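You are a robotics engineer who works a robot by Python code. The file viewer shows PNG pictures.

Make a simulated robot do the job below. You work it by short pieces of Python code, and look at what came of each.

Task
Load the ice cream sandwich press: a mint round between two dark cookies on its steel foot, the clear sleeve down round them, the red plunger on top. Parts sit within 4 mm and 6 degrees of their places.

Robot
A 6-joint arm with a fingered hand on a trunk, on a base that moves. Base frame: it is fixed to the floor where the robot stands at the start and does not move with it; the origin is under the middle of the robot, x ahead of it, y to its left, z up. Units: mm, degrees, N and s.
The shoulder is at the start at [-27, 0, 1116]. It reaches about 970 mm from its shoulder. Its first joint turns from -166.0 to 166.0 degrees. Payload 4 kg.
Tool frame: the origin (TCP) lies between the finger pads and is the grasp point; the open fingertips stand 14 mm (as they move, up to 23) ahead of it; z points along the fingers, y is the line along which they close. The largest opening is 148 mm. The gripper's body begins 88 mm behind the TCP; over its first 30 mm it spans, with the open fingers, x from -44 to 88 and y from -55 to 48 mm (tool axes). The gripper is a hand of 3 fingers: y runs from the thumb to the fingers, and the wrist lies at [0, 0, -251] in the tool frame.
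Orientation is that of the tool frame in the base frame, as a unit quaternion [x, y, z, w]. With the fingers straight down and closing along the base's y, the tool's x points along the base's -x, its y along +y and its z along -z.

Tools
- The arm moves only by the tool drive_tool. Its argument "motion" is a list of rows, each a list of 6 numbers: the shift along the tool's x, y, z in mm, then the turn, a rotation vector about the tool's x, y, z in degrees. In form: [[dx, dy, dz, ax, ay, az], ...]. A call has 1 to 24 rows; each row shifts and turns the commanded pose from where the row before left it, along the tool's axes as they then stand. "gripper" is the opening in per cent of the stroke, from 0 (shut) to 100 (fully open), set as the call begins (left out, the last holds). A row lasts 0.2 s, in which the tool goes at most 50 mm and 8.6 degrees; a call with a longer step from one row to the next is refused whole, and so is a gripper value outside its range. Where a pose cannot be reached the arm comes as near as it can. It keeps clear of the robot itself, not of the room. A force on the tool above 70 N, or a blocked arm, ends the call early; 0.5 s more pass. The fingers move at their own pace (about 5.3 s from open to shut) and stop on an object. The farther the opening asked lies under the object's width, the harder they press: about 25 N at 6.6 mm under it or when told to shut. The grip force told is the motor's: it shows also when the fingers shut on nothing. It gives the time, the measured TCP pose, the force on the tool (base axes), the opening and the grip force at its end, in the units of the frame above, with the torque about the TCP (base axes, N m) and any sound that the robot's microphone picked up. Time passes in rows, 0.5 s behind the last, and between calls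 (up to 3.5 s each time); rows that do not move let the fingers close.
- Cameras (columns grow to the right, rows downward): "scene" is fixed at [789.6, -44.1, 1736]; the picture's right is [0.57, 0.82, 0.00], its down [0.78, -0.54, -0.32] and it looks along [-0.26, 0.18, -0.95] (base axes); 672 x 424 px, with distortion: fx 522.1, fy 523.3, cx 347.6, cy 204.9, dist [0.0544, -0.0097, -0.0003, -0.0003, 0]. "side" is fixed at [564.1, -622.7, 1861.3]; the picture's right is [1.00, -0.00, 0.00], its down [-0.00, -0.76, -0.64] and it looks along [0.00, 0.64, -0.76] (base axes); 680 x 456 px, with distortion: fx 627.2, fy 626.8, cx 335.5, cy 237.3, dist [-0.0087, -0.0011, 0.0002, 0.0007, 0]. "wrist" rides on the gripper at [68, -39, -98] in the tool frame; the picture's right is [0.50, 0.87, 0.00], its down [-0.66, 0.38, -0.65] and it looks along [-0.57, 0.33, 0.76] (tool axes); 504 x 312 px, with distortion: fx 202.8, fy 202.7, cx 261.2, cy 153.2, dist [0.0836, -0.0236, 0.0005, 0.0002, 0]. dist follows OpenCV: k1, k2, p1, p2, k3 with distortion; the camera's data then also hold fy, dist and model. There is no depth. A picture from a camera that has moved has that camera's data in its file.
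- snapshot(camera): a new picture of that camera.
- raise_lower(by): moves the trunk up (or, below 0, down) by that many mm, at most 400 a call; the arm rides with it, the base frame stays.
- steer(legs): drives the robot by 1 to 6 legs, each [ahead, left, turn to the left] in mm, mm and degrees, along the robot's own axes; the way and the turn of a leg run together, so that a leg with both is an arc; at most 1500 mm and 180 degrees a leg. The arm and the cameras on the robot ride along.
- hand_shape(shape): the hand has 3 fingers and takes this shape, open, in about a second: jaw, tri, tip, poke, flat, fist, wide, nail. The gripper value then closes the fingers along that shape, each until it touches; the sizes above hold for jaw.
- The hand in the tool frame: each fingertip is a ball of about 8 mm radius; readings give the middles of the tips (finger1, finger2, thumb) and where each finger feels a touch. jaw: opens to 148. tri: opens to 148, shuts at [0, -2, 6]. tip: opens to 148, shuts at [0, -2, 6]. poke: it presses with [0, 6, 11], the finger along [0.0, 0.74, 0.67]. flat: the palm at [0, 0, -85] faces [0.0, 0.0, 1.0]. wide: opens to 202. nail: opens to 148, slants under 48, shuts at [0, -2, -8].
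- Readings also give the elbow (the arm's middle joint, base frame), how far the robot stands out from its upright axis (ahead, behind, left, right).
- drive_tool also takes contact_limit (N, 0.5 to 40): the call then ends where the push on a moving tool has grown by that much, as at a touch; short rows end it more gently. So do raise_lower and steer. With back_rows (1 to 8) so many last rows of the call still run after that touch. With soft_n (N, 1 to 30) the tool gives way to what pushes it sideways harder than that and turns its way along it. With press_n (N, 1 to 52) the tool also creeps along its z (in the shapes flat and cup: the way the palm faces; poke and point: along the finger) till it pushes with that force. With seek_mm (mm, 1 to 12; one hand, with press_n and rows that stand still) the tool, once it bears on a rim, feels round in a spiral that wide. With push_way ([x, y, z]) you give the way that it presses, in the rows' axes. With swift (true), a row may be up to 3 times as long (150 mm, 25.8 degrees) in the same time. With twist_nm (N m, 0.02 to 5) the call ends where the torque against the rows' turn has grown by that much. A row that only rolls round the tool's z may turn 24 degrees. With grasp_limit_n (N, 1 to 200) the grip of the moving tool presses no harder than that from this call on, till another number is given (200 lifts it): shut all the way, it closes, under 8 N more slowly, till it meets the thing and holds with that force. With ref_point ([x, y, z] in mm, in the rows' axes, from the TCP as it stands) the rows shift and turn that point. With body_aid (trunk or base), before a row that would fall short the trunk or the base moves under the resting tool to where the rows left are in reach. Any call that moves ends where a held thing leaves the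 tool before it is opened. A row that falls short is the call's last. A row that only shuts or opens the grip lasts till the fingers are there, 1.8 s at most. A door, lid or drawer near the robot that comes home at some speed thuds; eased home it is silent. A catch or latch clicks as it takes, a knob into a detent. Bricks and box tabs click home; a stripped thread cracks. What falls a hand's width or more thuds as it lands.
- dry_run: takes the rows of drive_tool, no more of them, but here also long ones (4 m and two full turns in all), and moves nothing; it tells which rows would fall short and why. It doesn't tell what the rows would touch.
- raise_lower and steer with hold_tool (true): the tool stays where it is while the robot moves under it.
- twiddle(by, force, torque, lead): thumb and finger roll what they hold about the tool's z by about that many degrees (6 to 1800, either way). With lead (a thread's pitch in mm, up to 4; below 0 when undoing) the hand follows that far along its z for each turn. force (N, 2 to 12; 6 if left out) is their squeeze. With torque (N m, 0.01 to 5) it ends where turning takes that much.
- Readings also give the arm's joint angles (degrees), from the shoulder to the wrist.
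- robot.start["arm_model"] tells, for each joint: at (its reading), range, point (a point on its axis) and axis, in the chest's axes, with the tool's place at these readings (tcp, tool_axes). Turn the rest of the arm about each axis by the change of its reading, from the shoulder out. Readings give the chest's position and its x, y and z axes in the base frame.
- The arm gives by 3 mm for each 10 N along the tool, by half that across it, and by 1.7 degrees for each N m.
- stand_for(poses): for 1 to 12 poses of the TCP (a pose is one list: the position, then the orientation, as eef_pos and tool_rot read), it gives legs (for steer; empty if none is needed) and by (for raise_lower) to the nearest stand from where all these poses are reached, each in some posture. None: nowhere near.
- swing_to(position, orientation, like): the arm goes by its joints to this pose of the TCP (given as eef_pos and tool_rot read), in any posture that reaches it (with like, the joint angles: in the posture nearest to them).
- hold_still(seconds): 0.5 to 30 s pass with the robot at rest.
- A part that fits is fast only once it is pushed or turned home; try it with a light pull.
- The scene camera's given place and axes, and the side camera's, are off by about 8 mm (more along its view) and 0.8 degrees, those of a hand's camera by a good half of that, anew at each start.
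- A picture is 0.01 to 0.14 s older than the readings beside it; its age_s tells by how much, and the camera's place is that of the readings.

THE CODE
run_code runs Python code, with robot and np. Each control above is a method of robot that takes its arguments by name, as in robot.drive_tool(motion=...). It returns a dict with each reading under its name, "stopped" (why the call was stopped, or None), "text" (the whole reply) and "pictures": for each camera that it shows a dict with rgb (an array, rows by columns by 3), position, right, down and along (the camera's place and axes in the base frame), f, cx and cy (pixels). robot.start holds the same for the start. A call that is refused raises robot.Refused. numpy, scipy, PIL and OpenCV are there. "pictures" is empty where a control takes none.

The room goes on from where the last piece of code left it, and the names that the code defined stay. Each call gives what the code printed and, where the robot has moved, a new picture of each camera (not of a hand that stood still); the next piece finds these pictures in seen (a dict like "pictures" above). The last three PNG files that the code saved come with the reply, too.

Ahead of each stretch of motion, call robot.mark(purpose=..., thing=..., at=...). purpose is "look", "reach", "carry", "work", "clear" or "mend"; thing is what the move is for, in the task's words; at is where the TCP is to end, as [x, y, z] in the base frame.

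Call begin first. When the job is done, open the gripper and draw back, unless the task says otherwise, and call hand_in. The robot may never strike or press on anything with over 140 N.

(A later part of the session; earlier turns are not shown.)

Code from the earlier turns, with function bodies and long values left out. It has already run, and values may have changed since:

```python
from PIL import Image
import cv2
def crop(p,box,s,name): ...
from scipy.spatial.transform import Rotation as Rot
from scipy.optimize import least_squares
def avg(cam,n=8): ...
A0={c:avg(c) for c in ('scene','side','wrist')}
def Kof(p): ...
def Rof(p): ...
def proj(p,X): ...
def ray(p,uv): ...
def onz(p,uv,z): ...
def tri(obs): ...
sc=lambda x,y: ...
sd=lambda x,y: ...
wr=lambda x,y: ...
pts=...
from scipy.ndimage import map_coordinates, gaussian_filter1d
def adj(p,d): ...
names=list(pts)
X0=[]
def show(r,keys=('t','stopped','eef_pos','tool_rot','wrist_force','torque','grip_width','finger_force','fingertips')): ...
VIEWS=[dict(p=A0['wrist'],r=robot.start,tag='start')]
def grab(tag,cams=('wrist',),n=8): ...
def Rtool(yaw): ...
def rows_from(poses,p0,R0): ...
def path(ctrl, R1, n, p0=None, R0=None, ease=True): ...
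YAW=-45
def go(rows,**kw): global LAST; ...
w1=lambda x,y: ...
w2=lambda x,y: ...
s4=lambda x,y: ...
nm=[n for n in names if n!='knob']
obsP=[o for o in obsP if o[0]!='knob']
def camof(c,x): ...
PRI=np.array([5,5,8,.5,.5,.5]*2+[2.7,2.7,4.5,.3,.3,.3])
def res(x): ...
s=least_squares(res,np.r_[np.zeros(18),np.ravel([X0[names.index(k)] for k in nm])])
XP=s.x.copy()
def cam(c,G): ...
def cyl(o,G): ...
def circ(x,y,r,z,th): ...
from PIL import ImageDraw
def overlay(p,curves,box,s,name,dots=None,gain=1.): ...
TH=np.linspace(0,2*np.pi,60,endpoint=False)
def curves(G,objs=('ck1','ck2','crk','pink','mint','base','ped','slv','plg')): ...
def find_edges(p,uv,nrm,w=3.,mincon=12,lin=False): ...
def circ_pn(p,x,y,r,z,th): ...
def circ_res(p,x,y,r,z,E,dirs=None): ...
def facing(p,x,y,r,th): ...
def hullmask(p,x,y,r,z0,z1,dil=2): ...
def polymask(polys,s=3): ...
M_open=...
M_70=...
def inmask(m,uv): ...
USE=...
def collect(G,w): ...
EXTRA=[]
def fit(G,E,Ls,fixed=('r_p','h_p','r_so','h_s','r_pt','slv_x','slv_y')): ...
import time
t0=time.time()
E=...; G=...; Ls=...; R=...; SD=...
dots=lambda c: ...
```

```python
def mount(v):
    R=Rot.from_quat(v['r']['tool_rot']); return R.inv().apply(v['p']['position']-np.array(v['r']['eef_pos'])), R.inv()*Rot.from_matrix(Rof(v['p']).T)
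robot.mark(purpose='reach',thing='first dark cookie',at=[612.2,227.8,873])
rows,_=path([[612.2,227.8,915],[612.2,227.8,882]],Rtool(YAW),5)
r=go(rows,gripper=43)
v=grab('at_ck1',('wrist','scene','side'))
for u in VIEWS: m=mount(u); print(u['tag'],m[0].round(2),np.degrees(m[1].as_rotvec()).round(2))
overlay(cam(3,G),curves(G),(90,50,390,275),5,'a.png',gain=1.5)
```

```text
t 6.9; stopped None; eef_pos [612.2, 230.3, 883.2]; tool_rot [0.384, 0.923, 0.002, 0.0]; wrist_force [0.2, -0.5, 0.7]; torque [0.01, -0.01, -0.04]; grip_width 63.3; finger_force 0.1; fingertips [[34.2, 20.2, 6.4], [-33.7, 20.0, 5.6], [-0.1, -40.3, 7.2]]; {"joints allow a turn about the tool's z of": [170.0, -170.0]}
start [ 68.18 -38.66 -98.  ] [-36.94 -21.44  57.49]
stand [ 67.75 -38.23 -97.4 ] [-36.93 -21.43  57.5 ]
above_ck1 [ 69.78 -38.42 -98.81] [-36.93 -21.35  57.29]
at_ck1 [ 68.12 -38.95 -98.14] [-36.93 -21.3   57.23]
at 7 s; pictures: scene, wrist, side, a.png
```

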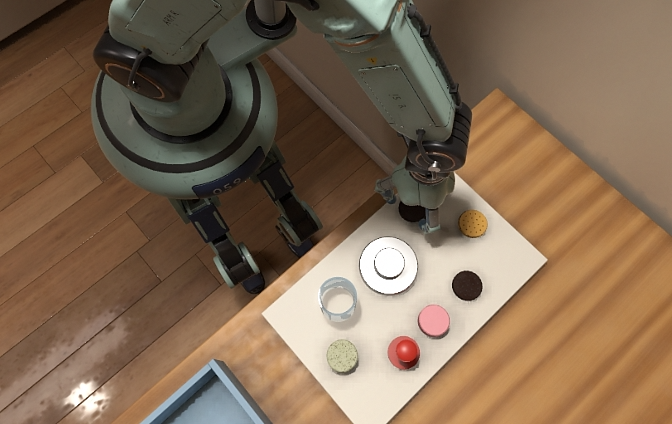

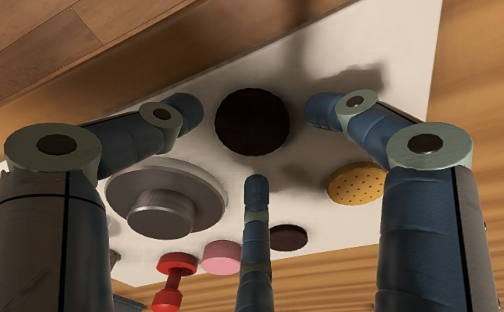

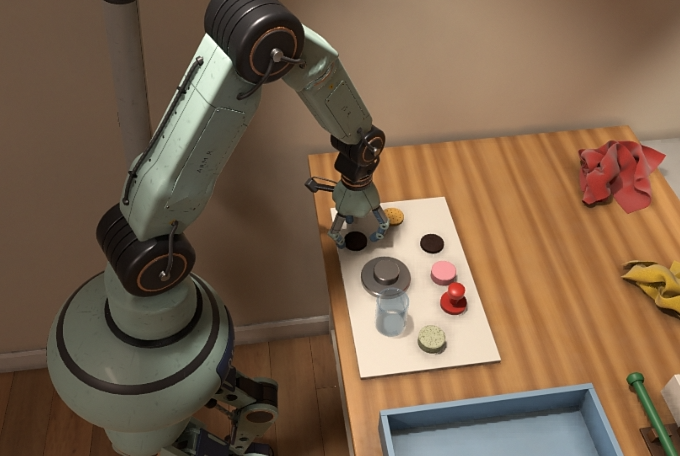

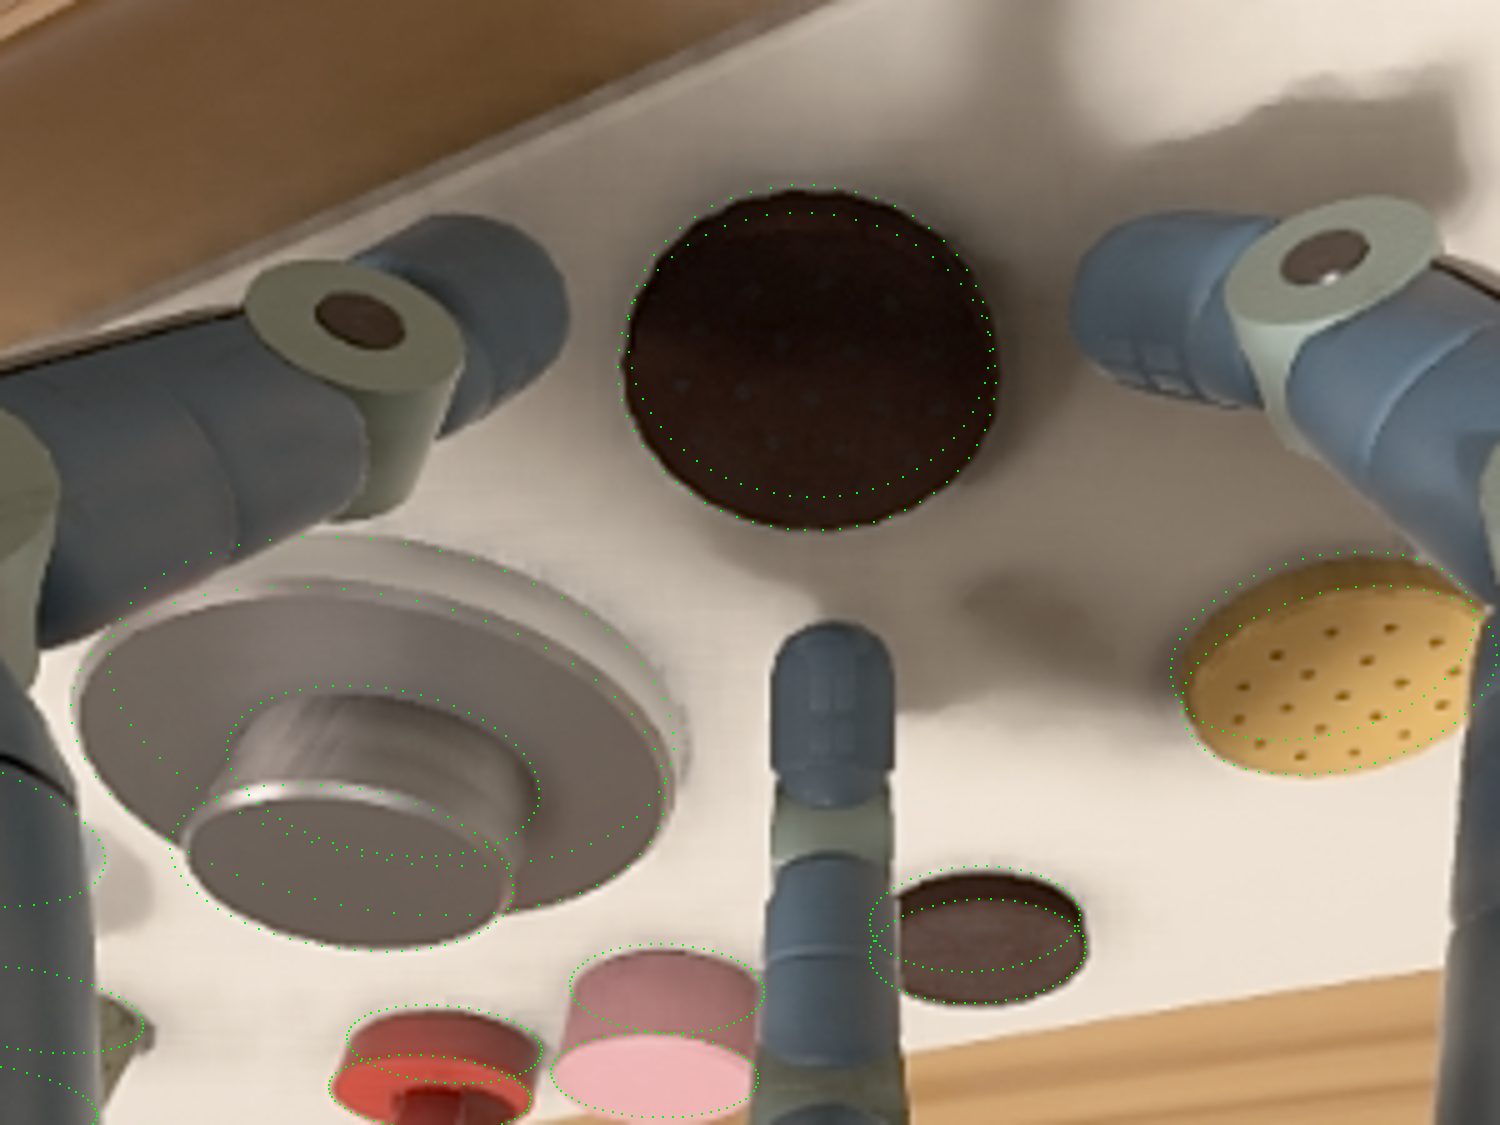

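```python
MP=np.array([68.,-39.,-98.])
ca=np.array([-.654*np.cos(np.pi/6),.654*.5,np.sqrt(1-.654**2)]); cr=np.array([.5,np.sqrt(3)/2,0]); MR=Rot.from_matrix(np.array([cr,np.cross(ca,cr),ca]).T)
def tcp(p):
    R=Rot.from_matrix(Rof(p).T)*MR.inv(); return p['position']-R.apply(MP),R
def now():
    return tcp(robot.snapshot(camera='wrist')['pictures']['wrist'])
def pnow():
    p,R=now(); print('cam-derived TCP',p.round(2),'rot err',np.degrees((R*Rtool(YAW).inv()).as_rotvec()).round(2)); return p,R
for u in VIEWS:
    p,R=tcp(u['p']); print(u['tag'],p.round(2),np.degrees((R*Rtool(0).inv()).as_rotvec()).round(2))
p0,R0=pnow()
T=[612.2,227.9]
poses=[([*T,880],Rtool(YAW)),([*T,877.5],Rtool(YAW))]+[([*T,z],Rtool(YAW)) for z in np.arange(876.5,865,-1.)]
r=go(rows_from(poses,p0,R0),contact_limit=2.5); print(r['text']); pnow()
```

```text
start [ 344.67  -21.41 1110.21] [-0.03 -0.02 -0.06]
stand [ 648.66  -20.18 1110.48] [-0.03 -0.    0.06]
above_ck1 [608.3  218.89 934.65] [ -0.28   0.15 -45.13]
at_ck1 [612.09 230.56 883.27] [  0.2    0.05 -45.06]
cam-derived TCP [612.09 230.56 883.27] rot err [ 0.2  -0.03 -0.06]
t 10.4; stopped stopped in row 14: the force on the tool changed by as much as was asked; the commanded pose now lies on the row's line, as far along as the tool got; eef_pos [612.9, 227.5, 867.5]; tool_rot [0.384, 0.923, 0.002, 0.0]; wrist_force [0.2, -0.5, 0.2]; torque [0.01, 0.0, -0.01]; grip_width 63.3; finger_force 0.1; fingertips [[34.2, 20.2, 6.4], [-33.7, 20.0, 5.6], [-0.1, -40.3, 7.2]]; {'touch': [None, [-35.4, 17.5, 15.1], None], "joints allow a turn about the tool's z of": [170.0, -170.0], 'stopped in row 14': "the force on the tool changed by as much as was asked; the commanded pose now lies on the row's line, as far along as the tool got"}
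t: 10.4
eef_pos: [612.9, 227.5, 867.5]
tool_rot: [0.384, 0.923, 0.002, 0.0]
wrist_force: [0.2, -0.5, 0.2]
torque: [0.01, 0.0, -0.01]
grip_width: 63.3
finger_force: 0.1
shape: jaw
fingertips: [[34.2, 20.2, 6.4], [-33.7, 20.0, 5.6], [-0.1, -40.3, 7.2]]
touch: [-, [-35.4, 17.5, 15.1], -]
joint angles: [-34.1, 24.5, 0.0, 124.1, -10.6, 24.8, -1.4]
elbow: [479.1, 107.2, 1416.1]
joints allow a turn about the tool's z of: [170.0, -170.0]
trunk travel left (down, up): [-266.0, 51.0]
robot x, y, heading: [303.8, -1.9, 0.0]
stands out: [384.0, 284.0, 344.0, 260.0]
chest position: [247.2, 0.3, 1119.3]
chest axes: [[0.99, 0.0015, -0.141], [-0.0016, 1.0, 0.0], [0.141, 0.0002, 0.99]]
stopped in row 14: the force on the tool changed by as much as was asked; the commanded pose now lies on the row's line, as far along as the tool got
cam-derived TCP [614.17 227.41 867.  ] rot err [ 0.25 -0.14 -0.09]
at 10 s; pictures: scene, wrist, side
```

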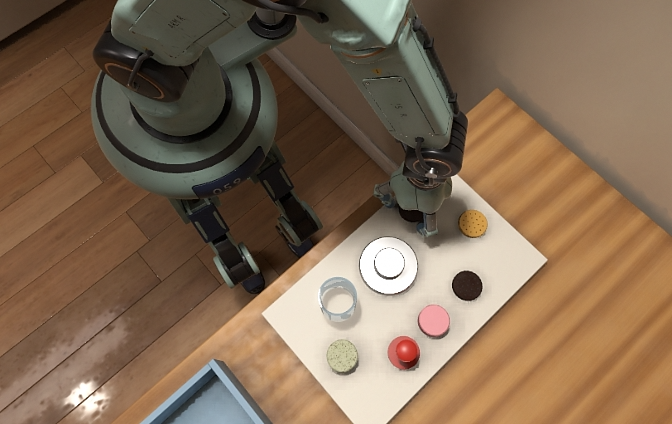

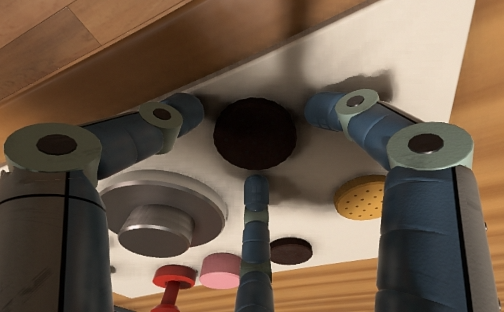

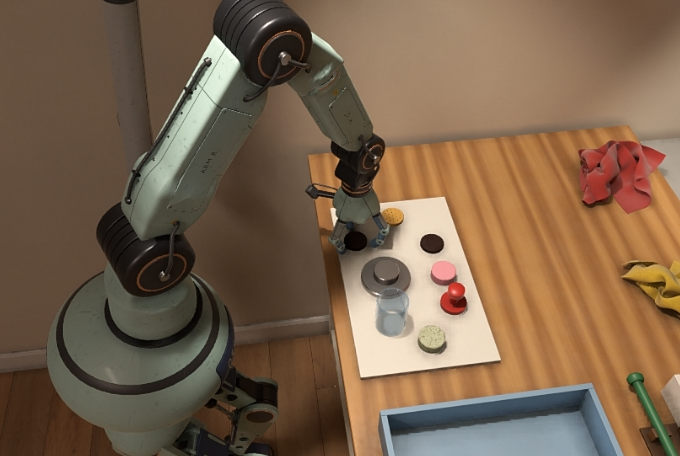

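```python
v=grab('touch_ck1',('wrist','scene','side'))
M_63=polymask([[(0,125),(72,120),(138,105),(165,95),(185,90),(203,98),(207,115),(182,140),(170,158),(100,182),(112,312),(0,312)],[(243,172),(270,172),(275,312),(233,312)],[(300,108),(312,90),(370,86),(420,120),(476,135),(504,312),(360,312),(385,170),(345,140),(310,130)]],1)
for c in(3,4):
    VIEWS[c]['mask']=M_63; USE[c]=['ck1','ck2','crk','pink','base','plg']
    for j in range(6): G[f'v{c}_{j}']=0.
EXTRA[:]=[lambda g:[(g['zb']-853.)/.5]]
for w in(2.5,1.5):
    E,Ls=collect(G,w); G,SD,R=fit(G,E,Ls)
def report():
    print({k:(round(float(G[k]),2),round(float(SD.get(k,0)),2)) for k in G if k[0]!='v'})
    for c in USE:
        if not isinstance(c,str): print(c,[round(G[f'v{c}_{j}'],2) for j in range(6)])
    for e,q in zip(E+Ls,R):
        if abs(np.median(q))>.25 or q.std()>.4: print(e[:3],len(q),np.median(q).round(2),q.std().round(2))
report()
def tipcurves(v):
    p,R=tcp(v['p']); o=[]
    for t in v['r']['fingertips']:
        X=p+R.apply(t); d=X-v['p']['position']; d/=np.linalg.norm(d); a=np.cross(d,[0,0,1]); a/=np.linalg.norm(a); b=np.cross(d,a)
        o.append(X+8*(np.cos(TH)[:,None]*a+np.sin(TH)[:,None]*b))
    return o
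overlay(cam(4,G),curves(G)+tipcurves(v),(90,70,390,295),5,'a.png',dots(4),gain=1.5)
```

```text
{'zb': (853.17, 0.49), 'h_ck': (7.71, 0.13), 'r_ck': (24.65, 0.08), 'h_ic': (20.12, 0.15), 'r_ic': (24.81, 0.1), 'r_b': (48.46, 0.18), 'h_b': (11.17, 0.22), 'r_p': (26.0, 0.0), 'h_p': (29.6, 0.0), 'r_so': (30.0, 0.0), 'h_s': (73.0, 0.0), 'r_pl': (25.12, 0.15), 'h_pl': (11.74, 0.22), 'r_pt': (25.0, 0.0), 'ck1_x': (613.08, 0.89), 'ck1_y': (227.24, 0.88), 'ck2_x': (773.67, 0.78), 'ck2_y': (219.38, 0.75), 'crk_x': (695.03, 0.9), 'crk_y': (295.77, 0.86), 'foot_x': (671.46, 0.77), 'foot_y': (131.35, 0.78), 'pink_x': (786.96, 0.72), 'pink_y': (136.7, 0.69), 'mint_x': (747.08, 0.76), 'mint_y': (-16.27, 0.67), 'c1_x': (559.5, 1.05), 'c1_y': (326.94, 1.03), 'c2_x': (816.51, 0.97), 'c2_y': (360.91, 0.98), 'c3_x': (614.96, 0.87), 'c3_y': (-87.75, 0.81), 'c4_x': (871.33, 0.8), 'c4_y': (-53.66, 0.64), 'slv_x': (673.5, 0.0), 'slv_y': (26.0, 0.0), 'plg_x': (799.02, 0.7), 'plg_y': (67.46, 0.67), 'scene0': (9.09, 2.75), 'scene1': (1.73, 2.77), 'scene2': (6.99, 1.52), 'scene3': (-0.69, 0.17), 'scene4': (0.1, 0.17), 'scene5': (0.01, 0.13), 'side0': (3.11, 2.9), 'side1': (-1.29, 2.52), 'side2': (-2.75, 2.29), 'side3': (-0.36, 0.1), 'side4': (-0.05, 0.13), 'side5': (0.06, 0.13), 'wrist0': (3.1, 1.0), 'wrist1': (-2.69, 0.74), 'wrist2': (8.64, 0.87), 'wrist3': (0.44, 0.05), 'wrist4': (-0.02, 0.09), 'wrist5': (-0.05, 0.1), 'b_scene': (-0.11, 0.06), 'b_side': (-0.16, 0.06), 'b_wrist': (-0.22, 0.05)}
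0 [np.float64(-0.07), np.float64(0.17), np.float64(-0.05), np.float64(0.04), np.float64(0.01), np.float64(0.0)]
1 [np.float64(0.13), np.float64(-0.03), np.float64(-0.22), np.float64(0.02), np.float64(-0.05), np.float64(-0.01)]
2 [np.float64(0.17), np.float64(0.2), np.float64(0.3), np.float64(0.04), np.float64(-0.03), np.float64(0.02)]
3 [np.float64(-0.25), np.float64(0.1), np.float64(0.68), np.float64(-0.03), np.float64(0.05), np.float64(-0.03)]
4 [np.float64(0.06), np.float64(-0.47), np.float64(-0.67), np.float64(-0.05), np.float64(0.03), np.float64(0.02)]
('scene', 'pink', 1) 36 -0.01 0.41
(0, 'mint', 0) 8 -0.32 0.16
(3, 'pink', 1) 26 0.34 0.33
(3, 'plg', 0) 20 -0.07 0.46
(4, 'ck2', 1) 19 0.44 0.24
(4, 'pink', 1) 26 0.43 0.34
(4, 'plg', 0) 22 -0.0 0.48
(0, 'c3', 'c1') 30 -0.37 0.14
(2, 'c4', 'c3') 7 0.38 0.05
(3, 'c2', 'c4') 12 0.32 0.09
(3, 'c4', 'c3') 5 0.36 0.06
(4, 'c2', 'c4') 12 0.32 0.05
(4, 'c4', 'c3') 3 0.42 0.02
at 10 s; pictures: a.png
```

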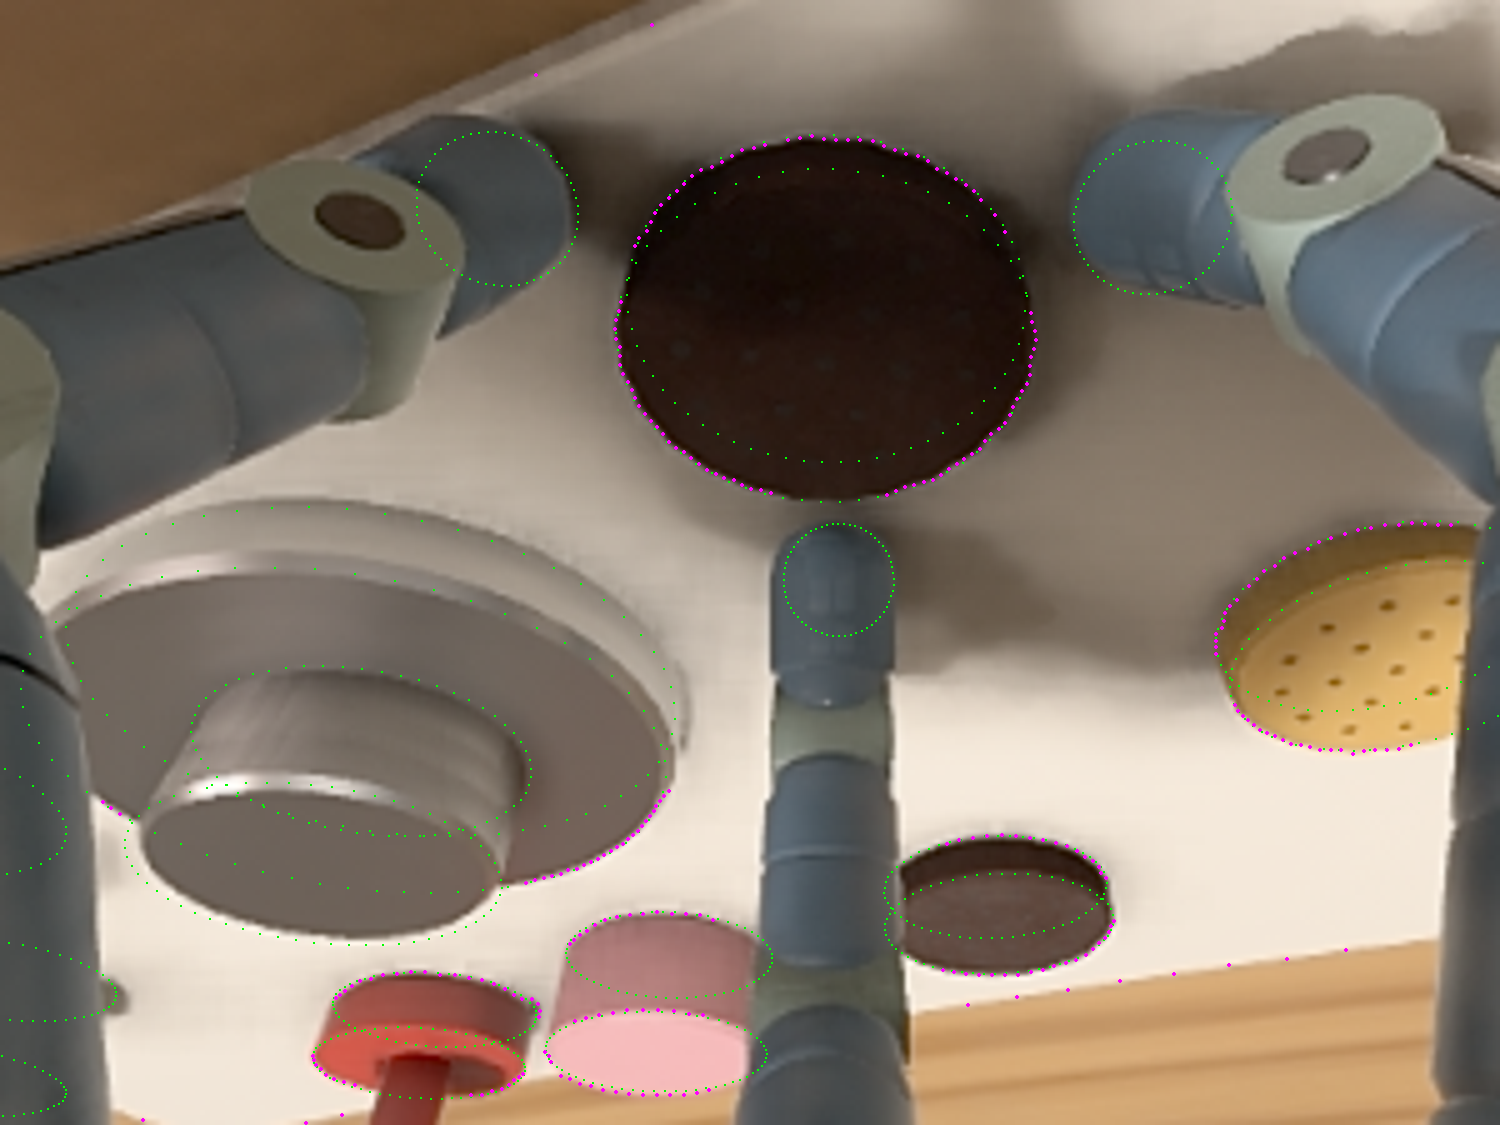

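```python
Z=[0.]*6
r=go([Z,Z],gripper=0,grasp_limit_n=6); pnow()
v=grab('grip_ck1',('wrist',))
overlay(cam(len(VIEWS)-1,G),curves(G)+tipcurves(v),(90,70,390,295),5,'a.png',gain=1.5)
```

```text
t 11.8; stopped None; eef_pos [612.8, 227.5, 867.6]; tool_rot [0.384, 0.923, 0.002, 0.0]; wrist_force [-0.2, 0.0, 0.1]; torque [0.0, -0.02, 0.01]; grip_width 45.0; finger_force 6.1; fingertips [[25.5, 14.9, 6.1], [-26.8, 14.6, 5.8], [-1.0, -29.7, 6.3]]; {'mean force': [0.11, 0.18, 0.53], 'touch': [[21.5, 11.2, 7.9], [-21.9, 11.9, 7.8], [-0.8, -24.7, 6.9]], "joints allow a turn about the tool's z of": [170.0, -170.0]}
cam-derived TCP [614.1  227.41 867.04] rot err [ 0.26 -0.1  -0.1 ]
at 12 s; pictures: scene, wrist, side, a.png
```

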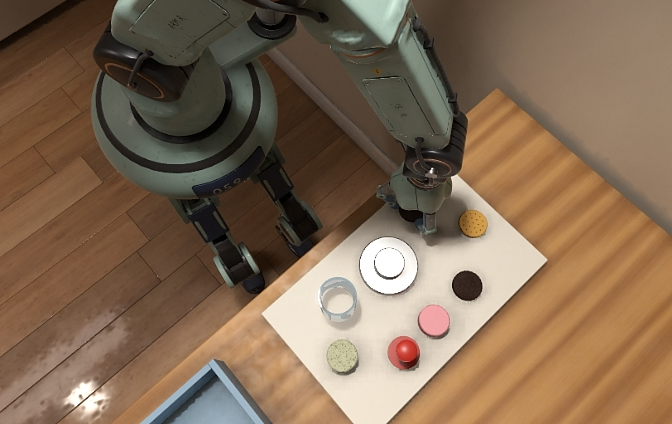

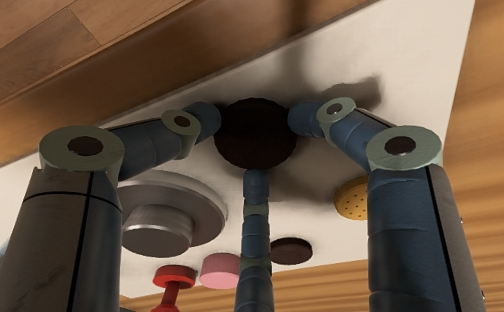

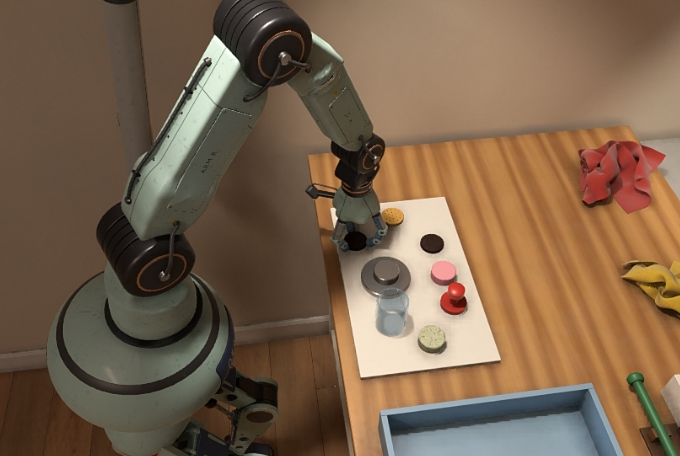

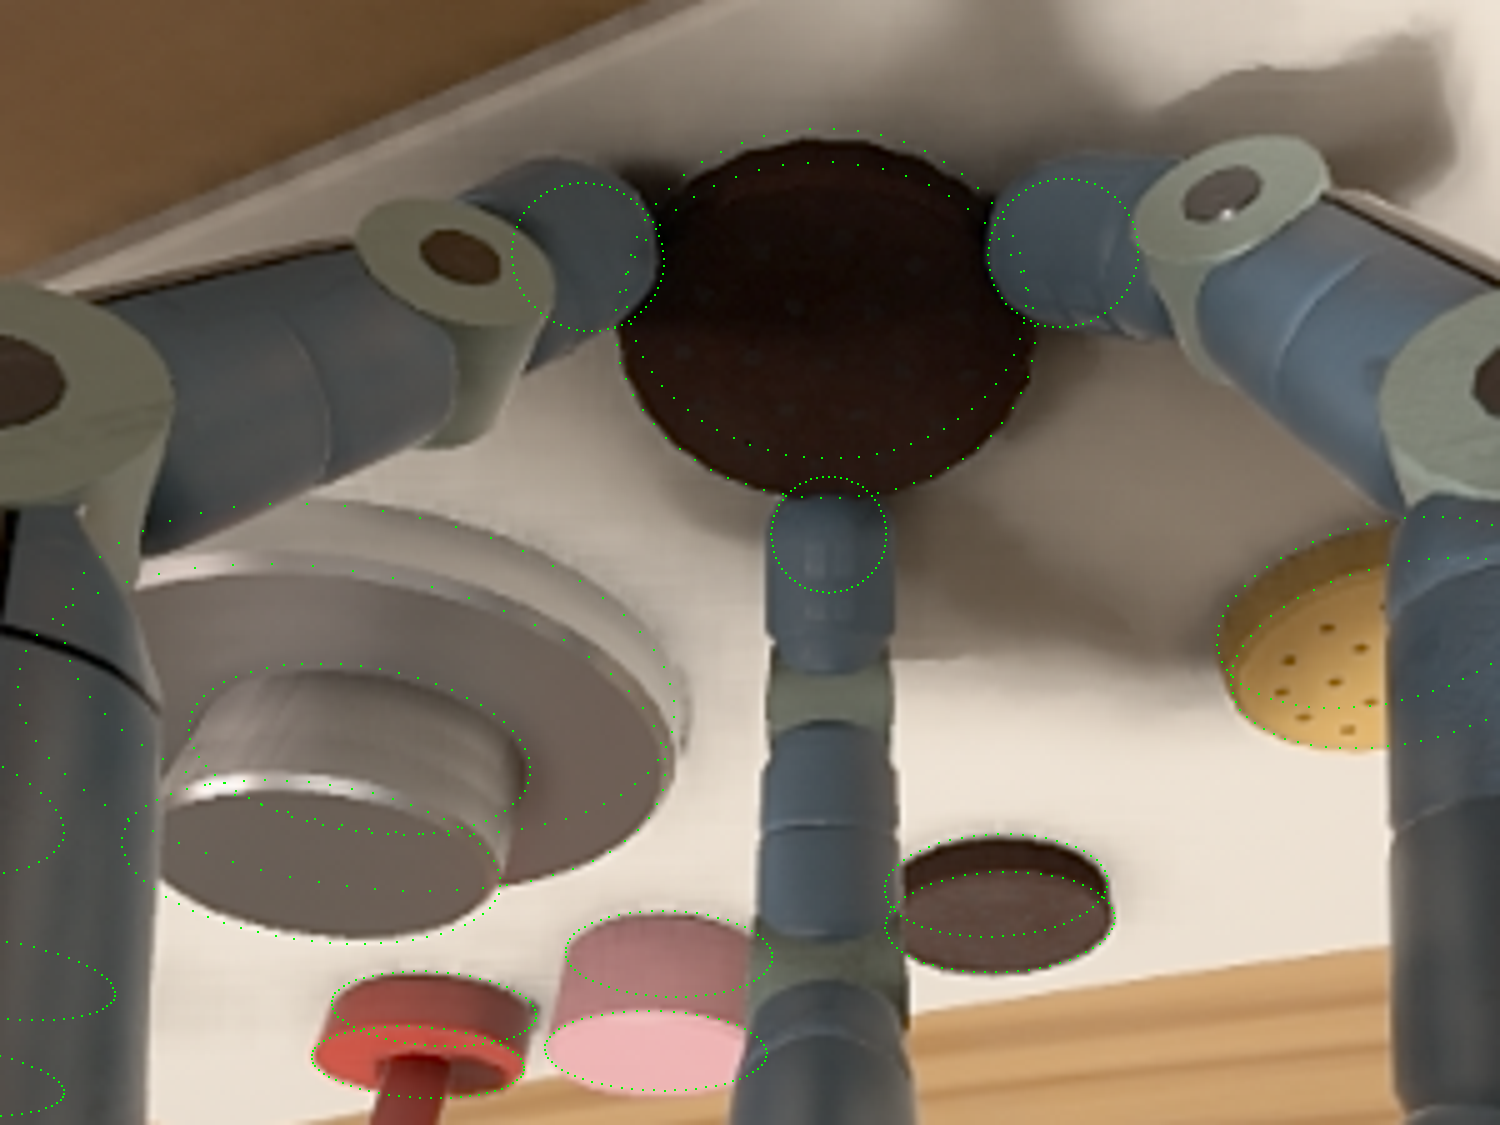

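```python
CMD=np.array([612.8,227.5,867.2]); RC=Rtool(YAW)
def mv(ctrl,n,ease=True,**kw):
    global CMD
    rows,_=path(ctrl,RC,n,p0=CMD,R0=RC,ease=ease); r=go(rows,**kw)
    if r['stopped'] is None: CMD=np.array(ctrl[-1],float)
    else: CMD=(now()[0]+np.array(r['eef_pos']))/2
    pnow(); print('CMD',CMD.round(2)); return r
robot.mark(purpose='carry',thing='first dark cookie',at=[671.2,131.4,897])
_,o=path([[612.8,227.5,925],[640,185,935],[671.2,131.4,935],[671.2,131.4,907]],RC,12,p0=CMD,R0=RC); print(np.round([a[0] for a in o]))
r=mv([[612.8,227.5,925],[640,185,935],[671.2,131.4,935],[671.2,131.4,907]],12)
v=grab('hover_ck1',('wrist','scene','side')); i=len(VIEWS)-1
overlay(cam(i,G),curves(G),(130,20,380,220),6,'a.png',gain=1.5)
overlay(cam((i,'side'),G),curves(G),(345,220,435,310),12,'b.png')
```

```text
[[613. 227. 874.]
 [614. 226. 884.]
 [616. 222. 896.]
 [621. 215. 908.]
 [628. 203. 918.]
 [636. 190. 924.]
 [645. 176. 928.]
 [653. 161. 928.]
 [661. 149. 926.]
 [667. 138. 921.]
 [670. 133. 913.]
 [671. 131. 907.]]
t 14.6; stopped None; eef_pos [671.0, 131.7, 905.9]; tool_rot [0.382, 0.924, -0.002, 0.002]; wrist_force [0.3, 0.9, 0.9]; torque [0.0, 0.02, 0.01]; grip_width 44.9; finger_force 5.6; fingertips [[25.5, 14.9, 6.1], [-26.8, 14.6, 5.8], [-1.0, -29.7, 6.3]]; {'touch': [[21.4, 11.5, 8.1], [-22.5, 11.8, 8.2], [-1.2, -25.0, 8.5]], "joints allow a turn about the tool's z of": [190.0, -150.0]}
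cam-derived TCP [671.21 131.37 905.71] rot err [-0.25 -0.09  0.01]
CMD [671.2 131.4 907. ]
at 15 s; pictures: scene, wrist, side, a.png, b.png
```

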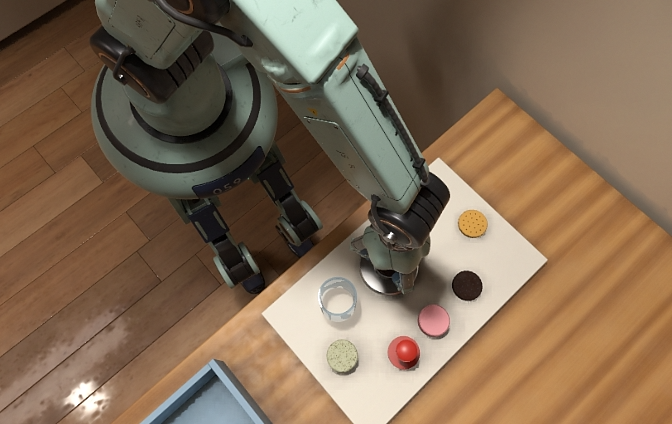

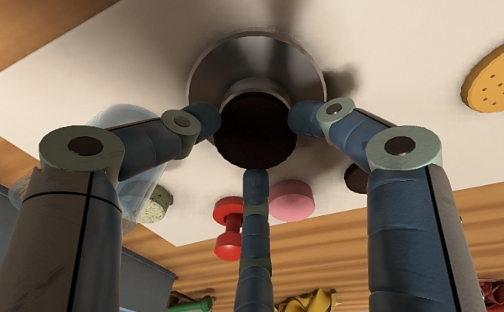

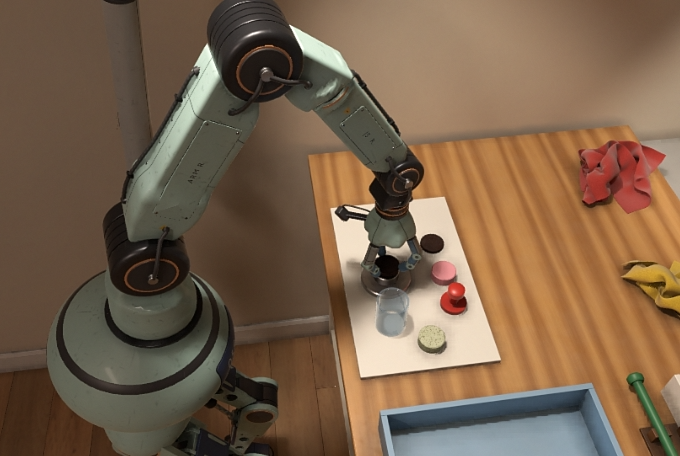

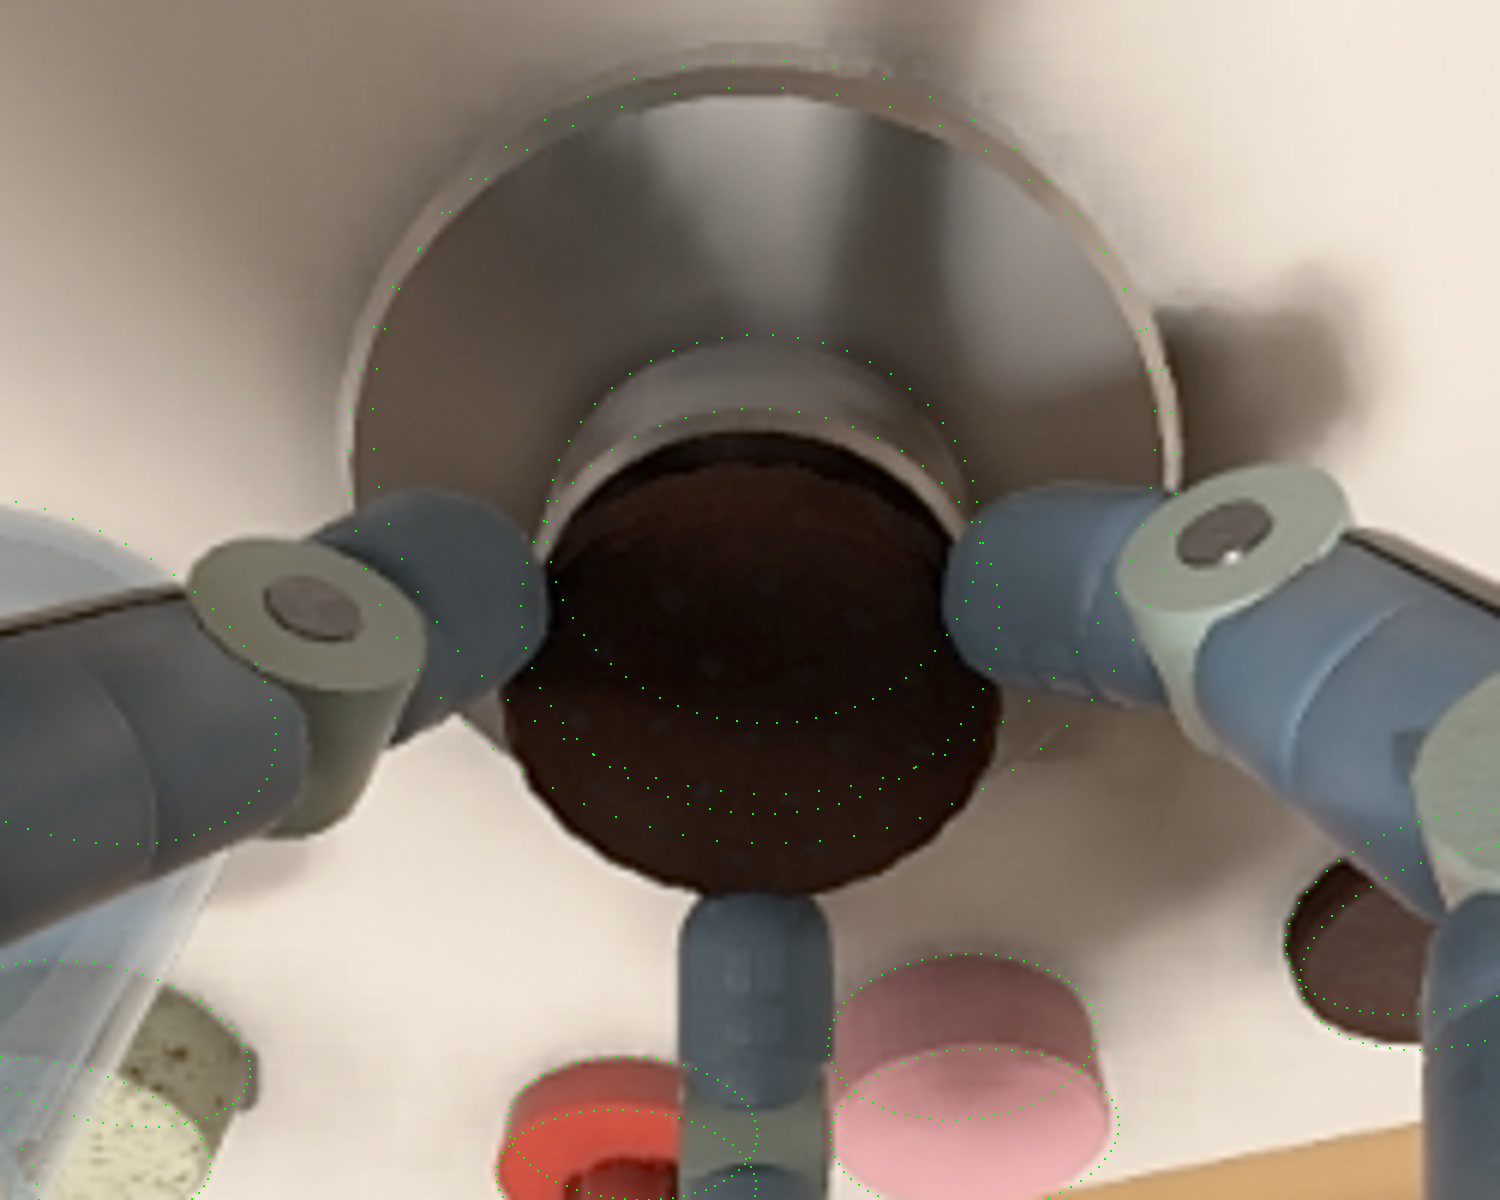

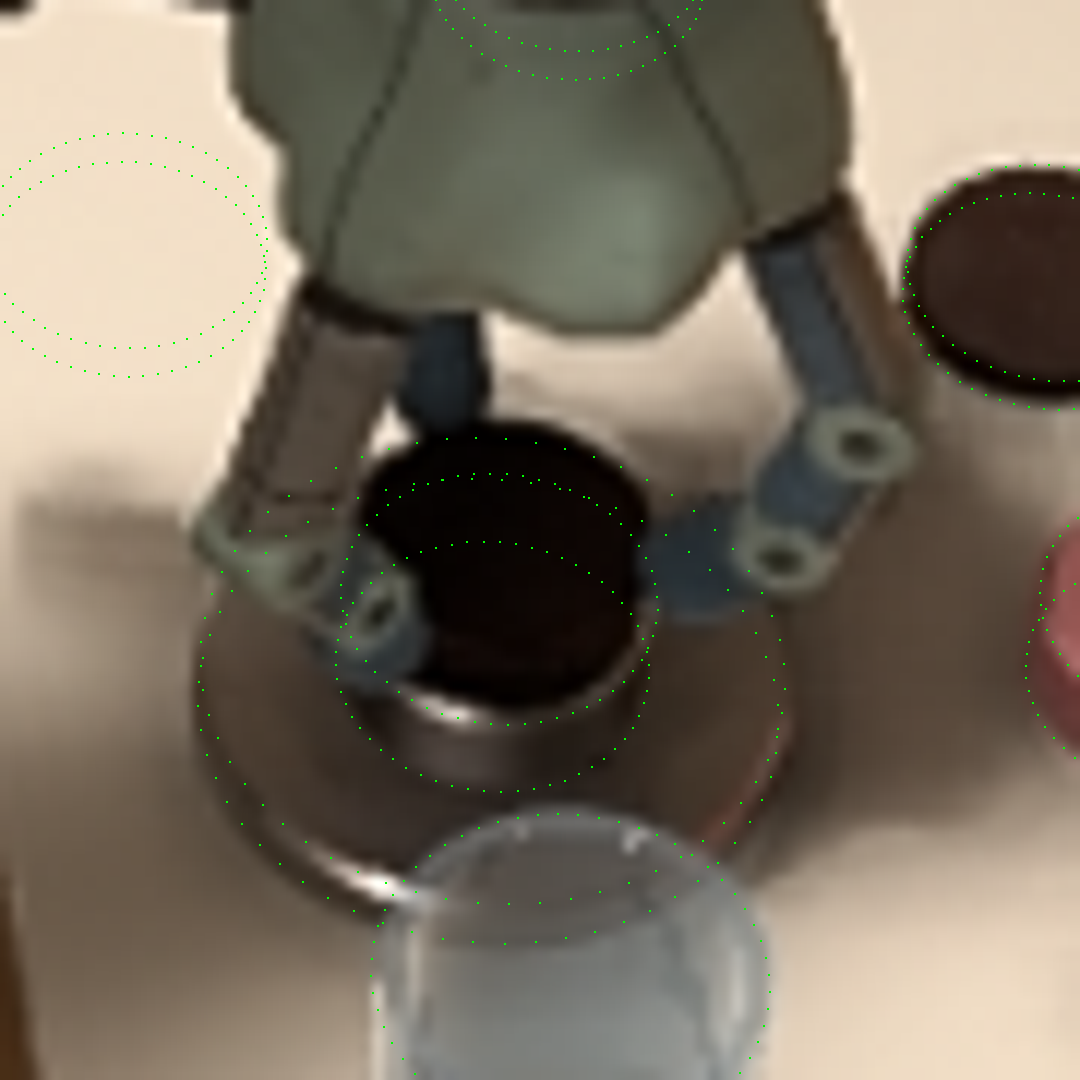

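```python
M_45=polymask([[(35,140),(70,122),(110,124),(160,112),(185,103),(203,98),(220,105),(225,122),(215,138),(197,147),(190,160),(125,182),(125,312),(0,312),(0,250)],[(241,167),(271,167),(275,312),(233,312)],[(284,116),(295,99),(345,93),(400,120),(445,135),(470,312),(355,312),(366,168),(330,147),(293,137)]],1)
for c in(5,6):
    VIEWS[c]['mask']=M_45
    for j in range(6): G[f'v{c}_{j}']=0.
USE[6]=['ck2','crk','pink','plg']
G.update(r_bf=47.7,h_bf=12.,r_pf=23.8,h_pf=30.)
_cyl=cyl
def cyl(o,G):
    if o=='bflat': return G['foot_x'],G['foot_y'],G['r_bf'],G['zb'],G['zb']+G['h_bf']
    if o=='pflat': return G['foot_x'],G['foot_y'],G['r_pf'],G['zb'],G['zb']+G['h_pf']
    return _cyl(o,G)
def signed_edges(p,uv,nrm,w,sign,mincon=4):
    a=np.asarray(p['rgb'],float).mean(2); t=np.arange(-w-2,w+2.01,.1); out=[]
    for u,n in zip(uv,nrm):
        Q=u+t[:,None]*n; pr=map_coordinates(a,[Q[:,1],Q[:,0]],order=1,mode='nearest'); g=sign*gaussian_filter1d(pr,4,order=1)*10
        i=np.argmax(g*(np.abs(t)<=w))
        if g[i]>mincon and abs(t[i])<w-.15: out.append(Q[i])
    return np.array(out).reshape(-1,2)
def flat_edges(c,o,G,w,fmin=0.1,n=90):
    p=cam(c,G); x,y,r,_,z=cyl(o,G); th=np.linspace(0,2*np.pi,n,endpoint=False); th=th[facing(p,x,y,r,th)>fmin]
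    uv,nn=circ_pn(p,x,y,r,z,th); k=~inmask(VIEWS[c]['mask'],uv)
    return (c,o,1,signed_edges(p,uv[k],nn[k],w,+1))
def fit(G,E,Ls,fixed=('r_p','h_p','r_so','h_s','r_pt','slv_x','slv_y'),only=None):
    keys=[k for k in G if k not in fixed] if only is None else only
    cs=set(e[0] for e in E+Ls)
    def res(x,detail=False):
        g=dict(G); g.update(zip(keys,x)); cams={c:cam(c,g) for c in cs}; r=[]
        for c,o,lv,e in E:
            x_,y_,rr,z0,z1=cyl(o,g); q=circ_res(cams[c],x_,y_,rr,(z0,z1)[lv],e)-g['b_'+(c if isinstance(c,str) else 'wrist')]*(o in('ck1','ck2','base','plg') or lv==0)
            r.append(q*(.5 if o in('pink','base') else 1))
        for c,a,b,e in Ls:
            p=cams[c]; N=np.cross(np.array([g[a+'_x'],g[a+'_y'],g['zb']])-p['position'],np.array([g[b+'_x'],g[b+'_y'],g['zb']])-p['position']); N/=np.linalg.norm(N)
            r.append(ray(p,e)@N*p['f'])
        if detail: return r
        r=np.concatenate(r)/.5; r=np.sign(r)*np.sqrt(np.log1p((r/.7)**2))*.7
        pr=[g[f'{c}{j}']/PRI[6*i+j] for i,c in enumerate(('scene','side','wrist')) for j in range(6)]
        pr+=[g[k]/(.6 if int(k[-1])<3 else .08) for k in g if k[0]=='v']+[g[k]/.3 for k in g if k.startswith('b_')]
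        for f in EXTRA: pr+=list(f(g))
        return np.r_[r,pr]
    s=least_squares(res,[G[k] for k in keys],x_scale='jac',max_nfev=12)
    g=dict(G); g.update(zip(keys,map(float,s.x))); sd_=dict(zip(keys,np.sqrt(np.diag(np.linalg.pinv(s.jac.T@s.jac)))))
    return g,sd_,res(s.x,True)
def vtcp(c,G):
    # TCP pose implied by the picture-refined camera pose
    q0=adj(VIEWS[c]['p'],[G[f'wrist{j}'] for j in range(6)]); q=cam(c,G); p,R=tcp(VIEWS[c]['p'])
    D=Rof(q).T@Rof(q0); return q['position']+D@(p-q0['position']),Rot.from_matrix(D)*R
def ex(g):
    p,R=vtcp(4,g); X=p+R.apply([-.2,-.2,14.]); o=[(X[0]-g['ck1_x'])/.35,(X[1]-g['ck1_y'])/.35,(X[2]-g['zb'])/.5]
    for c in USE:
        if not isinstance(c,str): o+=list((vtcp(c,g)[0]-VIEWS[c]['r']['eef_pos'])/.6)
    return o
EXTRA[:]=[ex]
t0=time.time()
E,Ls=collect(G,2); E+=[flat_edges(c,o,G,2,fm) for c,fm in((2,.3),(3,.3),(4,.3),(6,-.45)) for o in('bflat','pflat')]; E=[e for e in E if len(e[3])>2]
G,SD,R=fit(G,E,Ls); print(time.time()-t0); report()
for c in(0,1,2,3,4,6): print(c,vtcp(c,G)[0].round(2),VIEWS[c]['r']['eef_pos'],tcp(VIEWS[c]['p'])[0].round(1))
p4,R4=vtcp(4,G); off=R4.inv().apply(np.array([G['ck1_x'],G['ck1_y'],G['zb']])-p4); print('off',off)
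p6,R6=vtcp(6,G); X=p6+R6.apply(off); print('cookie bottom',X)
overlay(cam(6,G),[circ(*cyl(o,G)[:3],cyl(o,G)[4],TH) for o in('bflat','pflat')]+[circ(X[0],X[1],G['r_ck'],X[2]+h,TH) for h in(0,G['h_ck'])],(175,15,335,185),7,'a.png',dots(6),gain=1.8)
```

```text
29.023573398590088
{'zb': (853.23, 0.55), 'h_ck': (7.71, 0.13), 'r_ck': (24.67, 0.08), 'h_ic': (20.31, 0.2), 'r_ic': (24.8, 0.13), 'r_b': (48.56, 0.24), 'h_b': (11.16, 0.31), 'r_p': (26.0, 0.0), 'h_p': (29.6, 0.0), 'r_so': (30.0, 0.0), 'h_s': (73.0, 0.0), 'r_pl': (25.08, 0.15), 'h_pl': (11.9, 0.21), 'r_pt': (25.0, 0.0), 'ck1_x': (613.21, 0.4), 'ck1_y': (227.1, 0.4), 'ck2_x': (773.86, 0.45), 'ck2_y': (219.13, 0.46), 'crk_x': (695.18, 0.47), 'crk_y': (295.6, 0.46), 'foot_x': (671.55, 0.4), 'foot_y': (131.07, 0.39), 'pink_x': (787.13, 0.49), 'pink_y': (136.14, 0.48), 'mint_x': (747.23, 0.56), 'mint_y': (-16.55, 0.47), 'c1_x': (559.65, 0.53), 'c1_y': (326.81, 0.54), 'c2_x': (816.65, 0.64), 'c2_y': (360.68, 0.69), 'c3_x': (615.07, 0.58), 'c3_y': (-88.06, 0.48), 'c4_x': (871.52, 0.7), 'c4_y': (-54.01, 0.58), 'slv_x': (673.5, 0.0), 'slv_y': (26.0, 0.0), 'plg_x': (799.23, 0.48), 'plg_y': (66.98, 0.47), 'scene0': (8.55, 2.88), 'scene1': (1.38, 2.81), 'scene2': (6.71, 1.39), 'scene3': (-0.66, 0.18), 'scene4': (0.07, 0.18), 'scene5': (0.01, 0.11), 'side0': (4.02, 2.81), 'side1': (-1.76, 2.53), 'side2': (-3.63, 2.07), 'side3': (-0.34, 0.11), 'side4': (-0.01, 0.12), 'side5': (0.02, 0.12), 'wrist0': (3.43, 0.39), 'wrist1': (-2.57, 0.43), 'wrist2': (8.48, 0.52), 'wrist3': (0.47, 0.05), 'wrist4': (0.05, 0.07), 'wrist5': (-0.07, 0.09), 'b_scene': (-0.08, 0.06), 'b_side': (-0.19, 0.06), 'b_wrist': (-0.23, 0.05), 'r_bf': (47.87, 0.15), 'h_bf': (11.52, 0.18), 'r_pf': (23.93, 0.15), 'h_pf': (29.54, 0.19)}
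0 [-0.16, 0.19, -0.09, 0.01, -0.0, 0.01]
1 [-0.05, -0.12, -0.58, 0.0, -0.04, -0.0]
2 [-0.1, 0.18, 0.53, 0.04, -0.04, 0.04]
3 [-0.52, 0.04, 0.93, -0.02, 0.05, -0.04]
4 [-0.2, -0.46, -0.63, -0.07, 0.04, 0.02]
6 [0.1, 0.01, -0.59, 0.08, 0.04, -0.02]
('side', 'plg', 1) 6 0.38 0.21
(0, 'mint', 0) 8 -0.32 0.17
(3, 'plg', 0) 20 -0.08 0.45
(4, 'ck2', 1) 19 0.45 0.26
(4, 'crk', 0) 26 0.05 0.48
(4, 'pink', 1) 26 0.27 0.15
(4, 'plg', 0) 22 -0.02 0.47
(6, 'bflat', 1) 27 -0.02 0.55
('scene', 'c2', 'c4') 27 -0.25 0.04
(0, 'c3', 'c1') 30 -0.29 0.14
(2, 'c4', 'c3') 7 0.28 0.05
(3, 'c2', 'c4') 12 0.29 0.09
(4, 'c2', 'c4') 12 0.32 0.05
(4, 'c4', 'c3') 3 0.27 0.02
(6, 'c4', 'c3') 8 0.34 0.06
(6, 'c3', 'c1') 3 0.34 0.02
0 [ 344.83  -21.5  1110.41] [344.7, -21.5, 1110.2] [ 344.7  -21.4 1110.2]
1 [ 648.23  -20.39 1110.83] [648.3, -20.7, 1111.1] [ 648.7  -20.2 1110.5]
2 [608.82 218.73 934.43] [609.2, 217.2, 933.9] [608.3 218.9 934.7]
3 [612.51 229.8  882.57] [612.2, 230.3, 883.2] [612.1 230.6 883.3]
4 [613.25 227.37 867.08] [612.9, 227.5, 867.5] [614.2 227.4 867. ]
6 [670.97 131.46 906.27] [671.0, 131.7, 905.9] [671.2 131.4 905.7]
off [-0.18920873 -0.2743587  13.84808294]
cookie bottom [670.94406954 131.0574894  892.42126116]
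at 15 s; pictures: a.png
```

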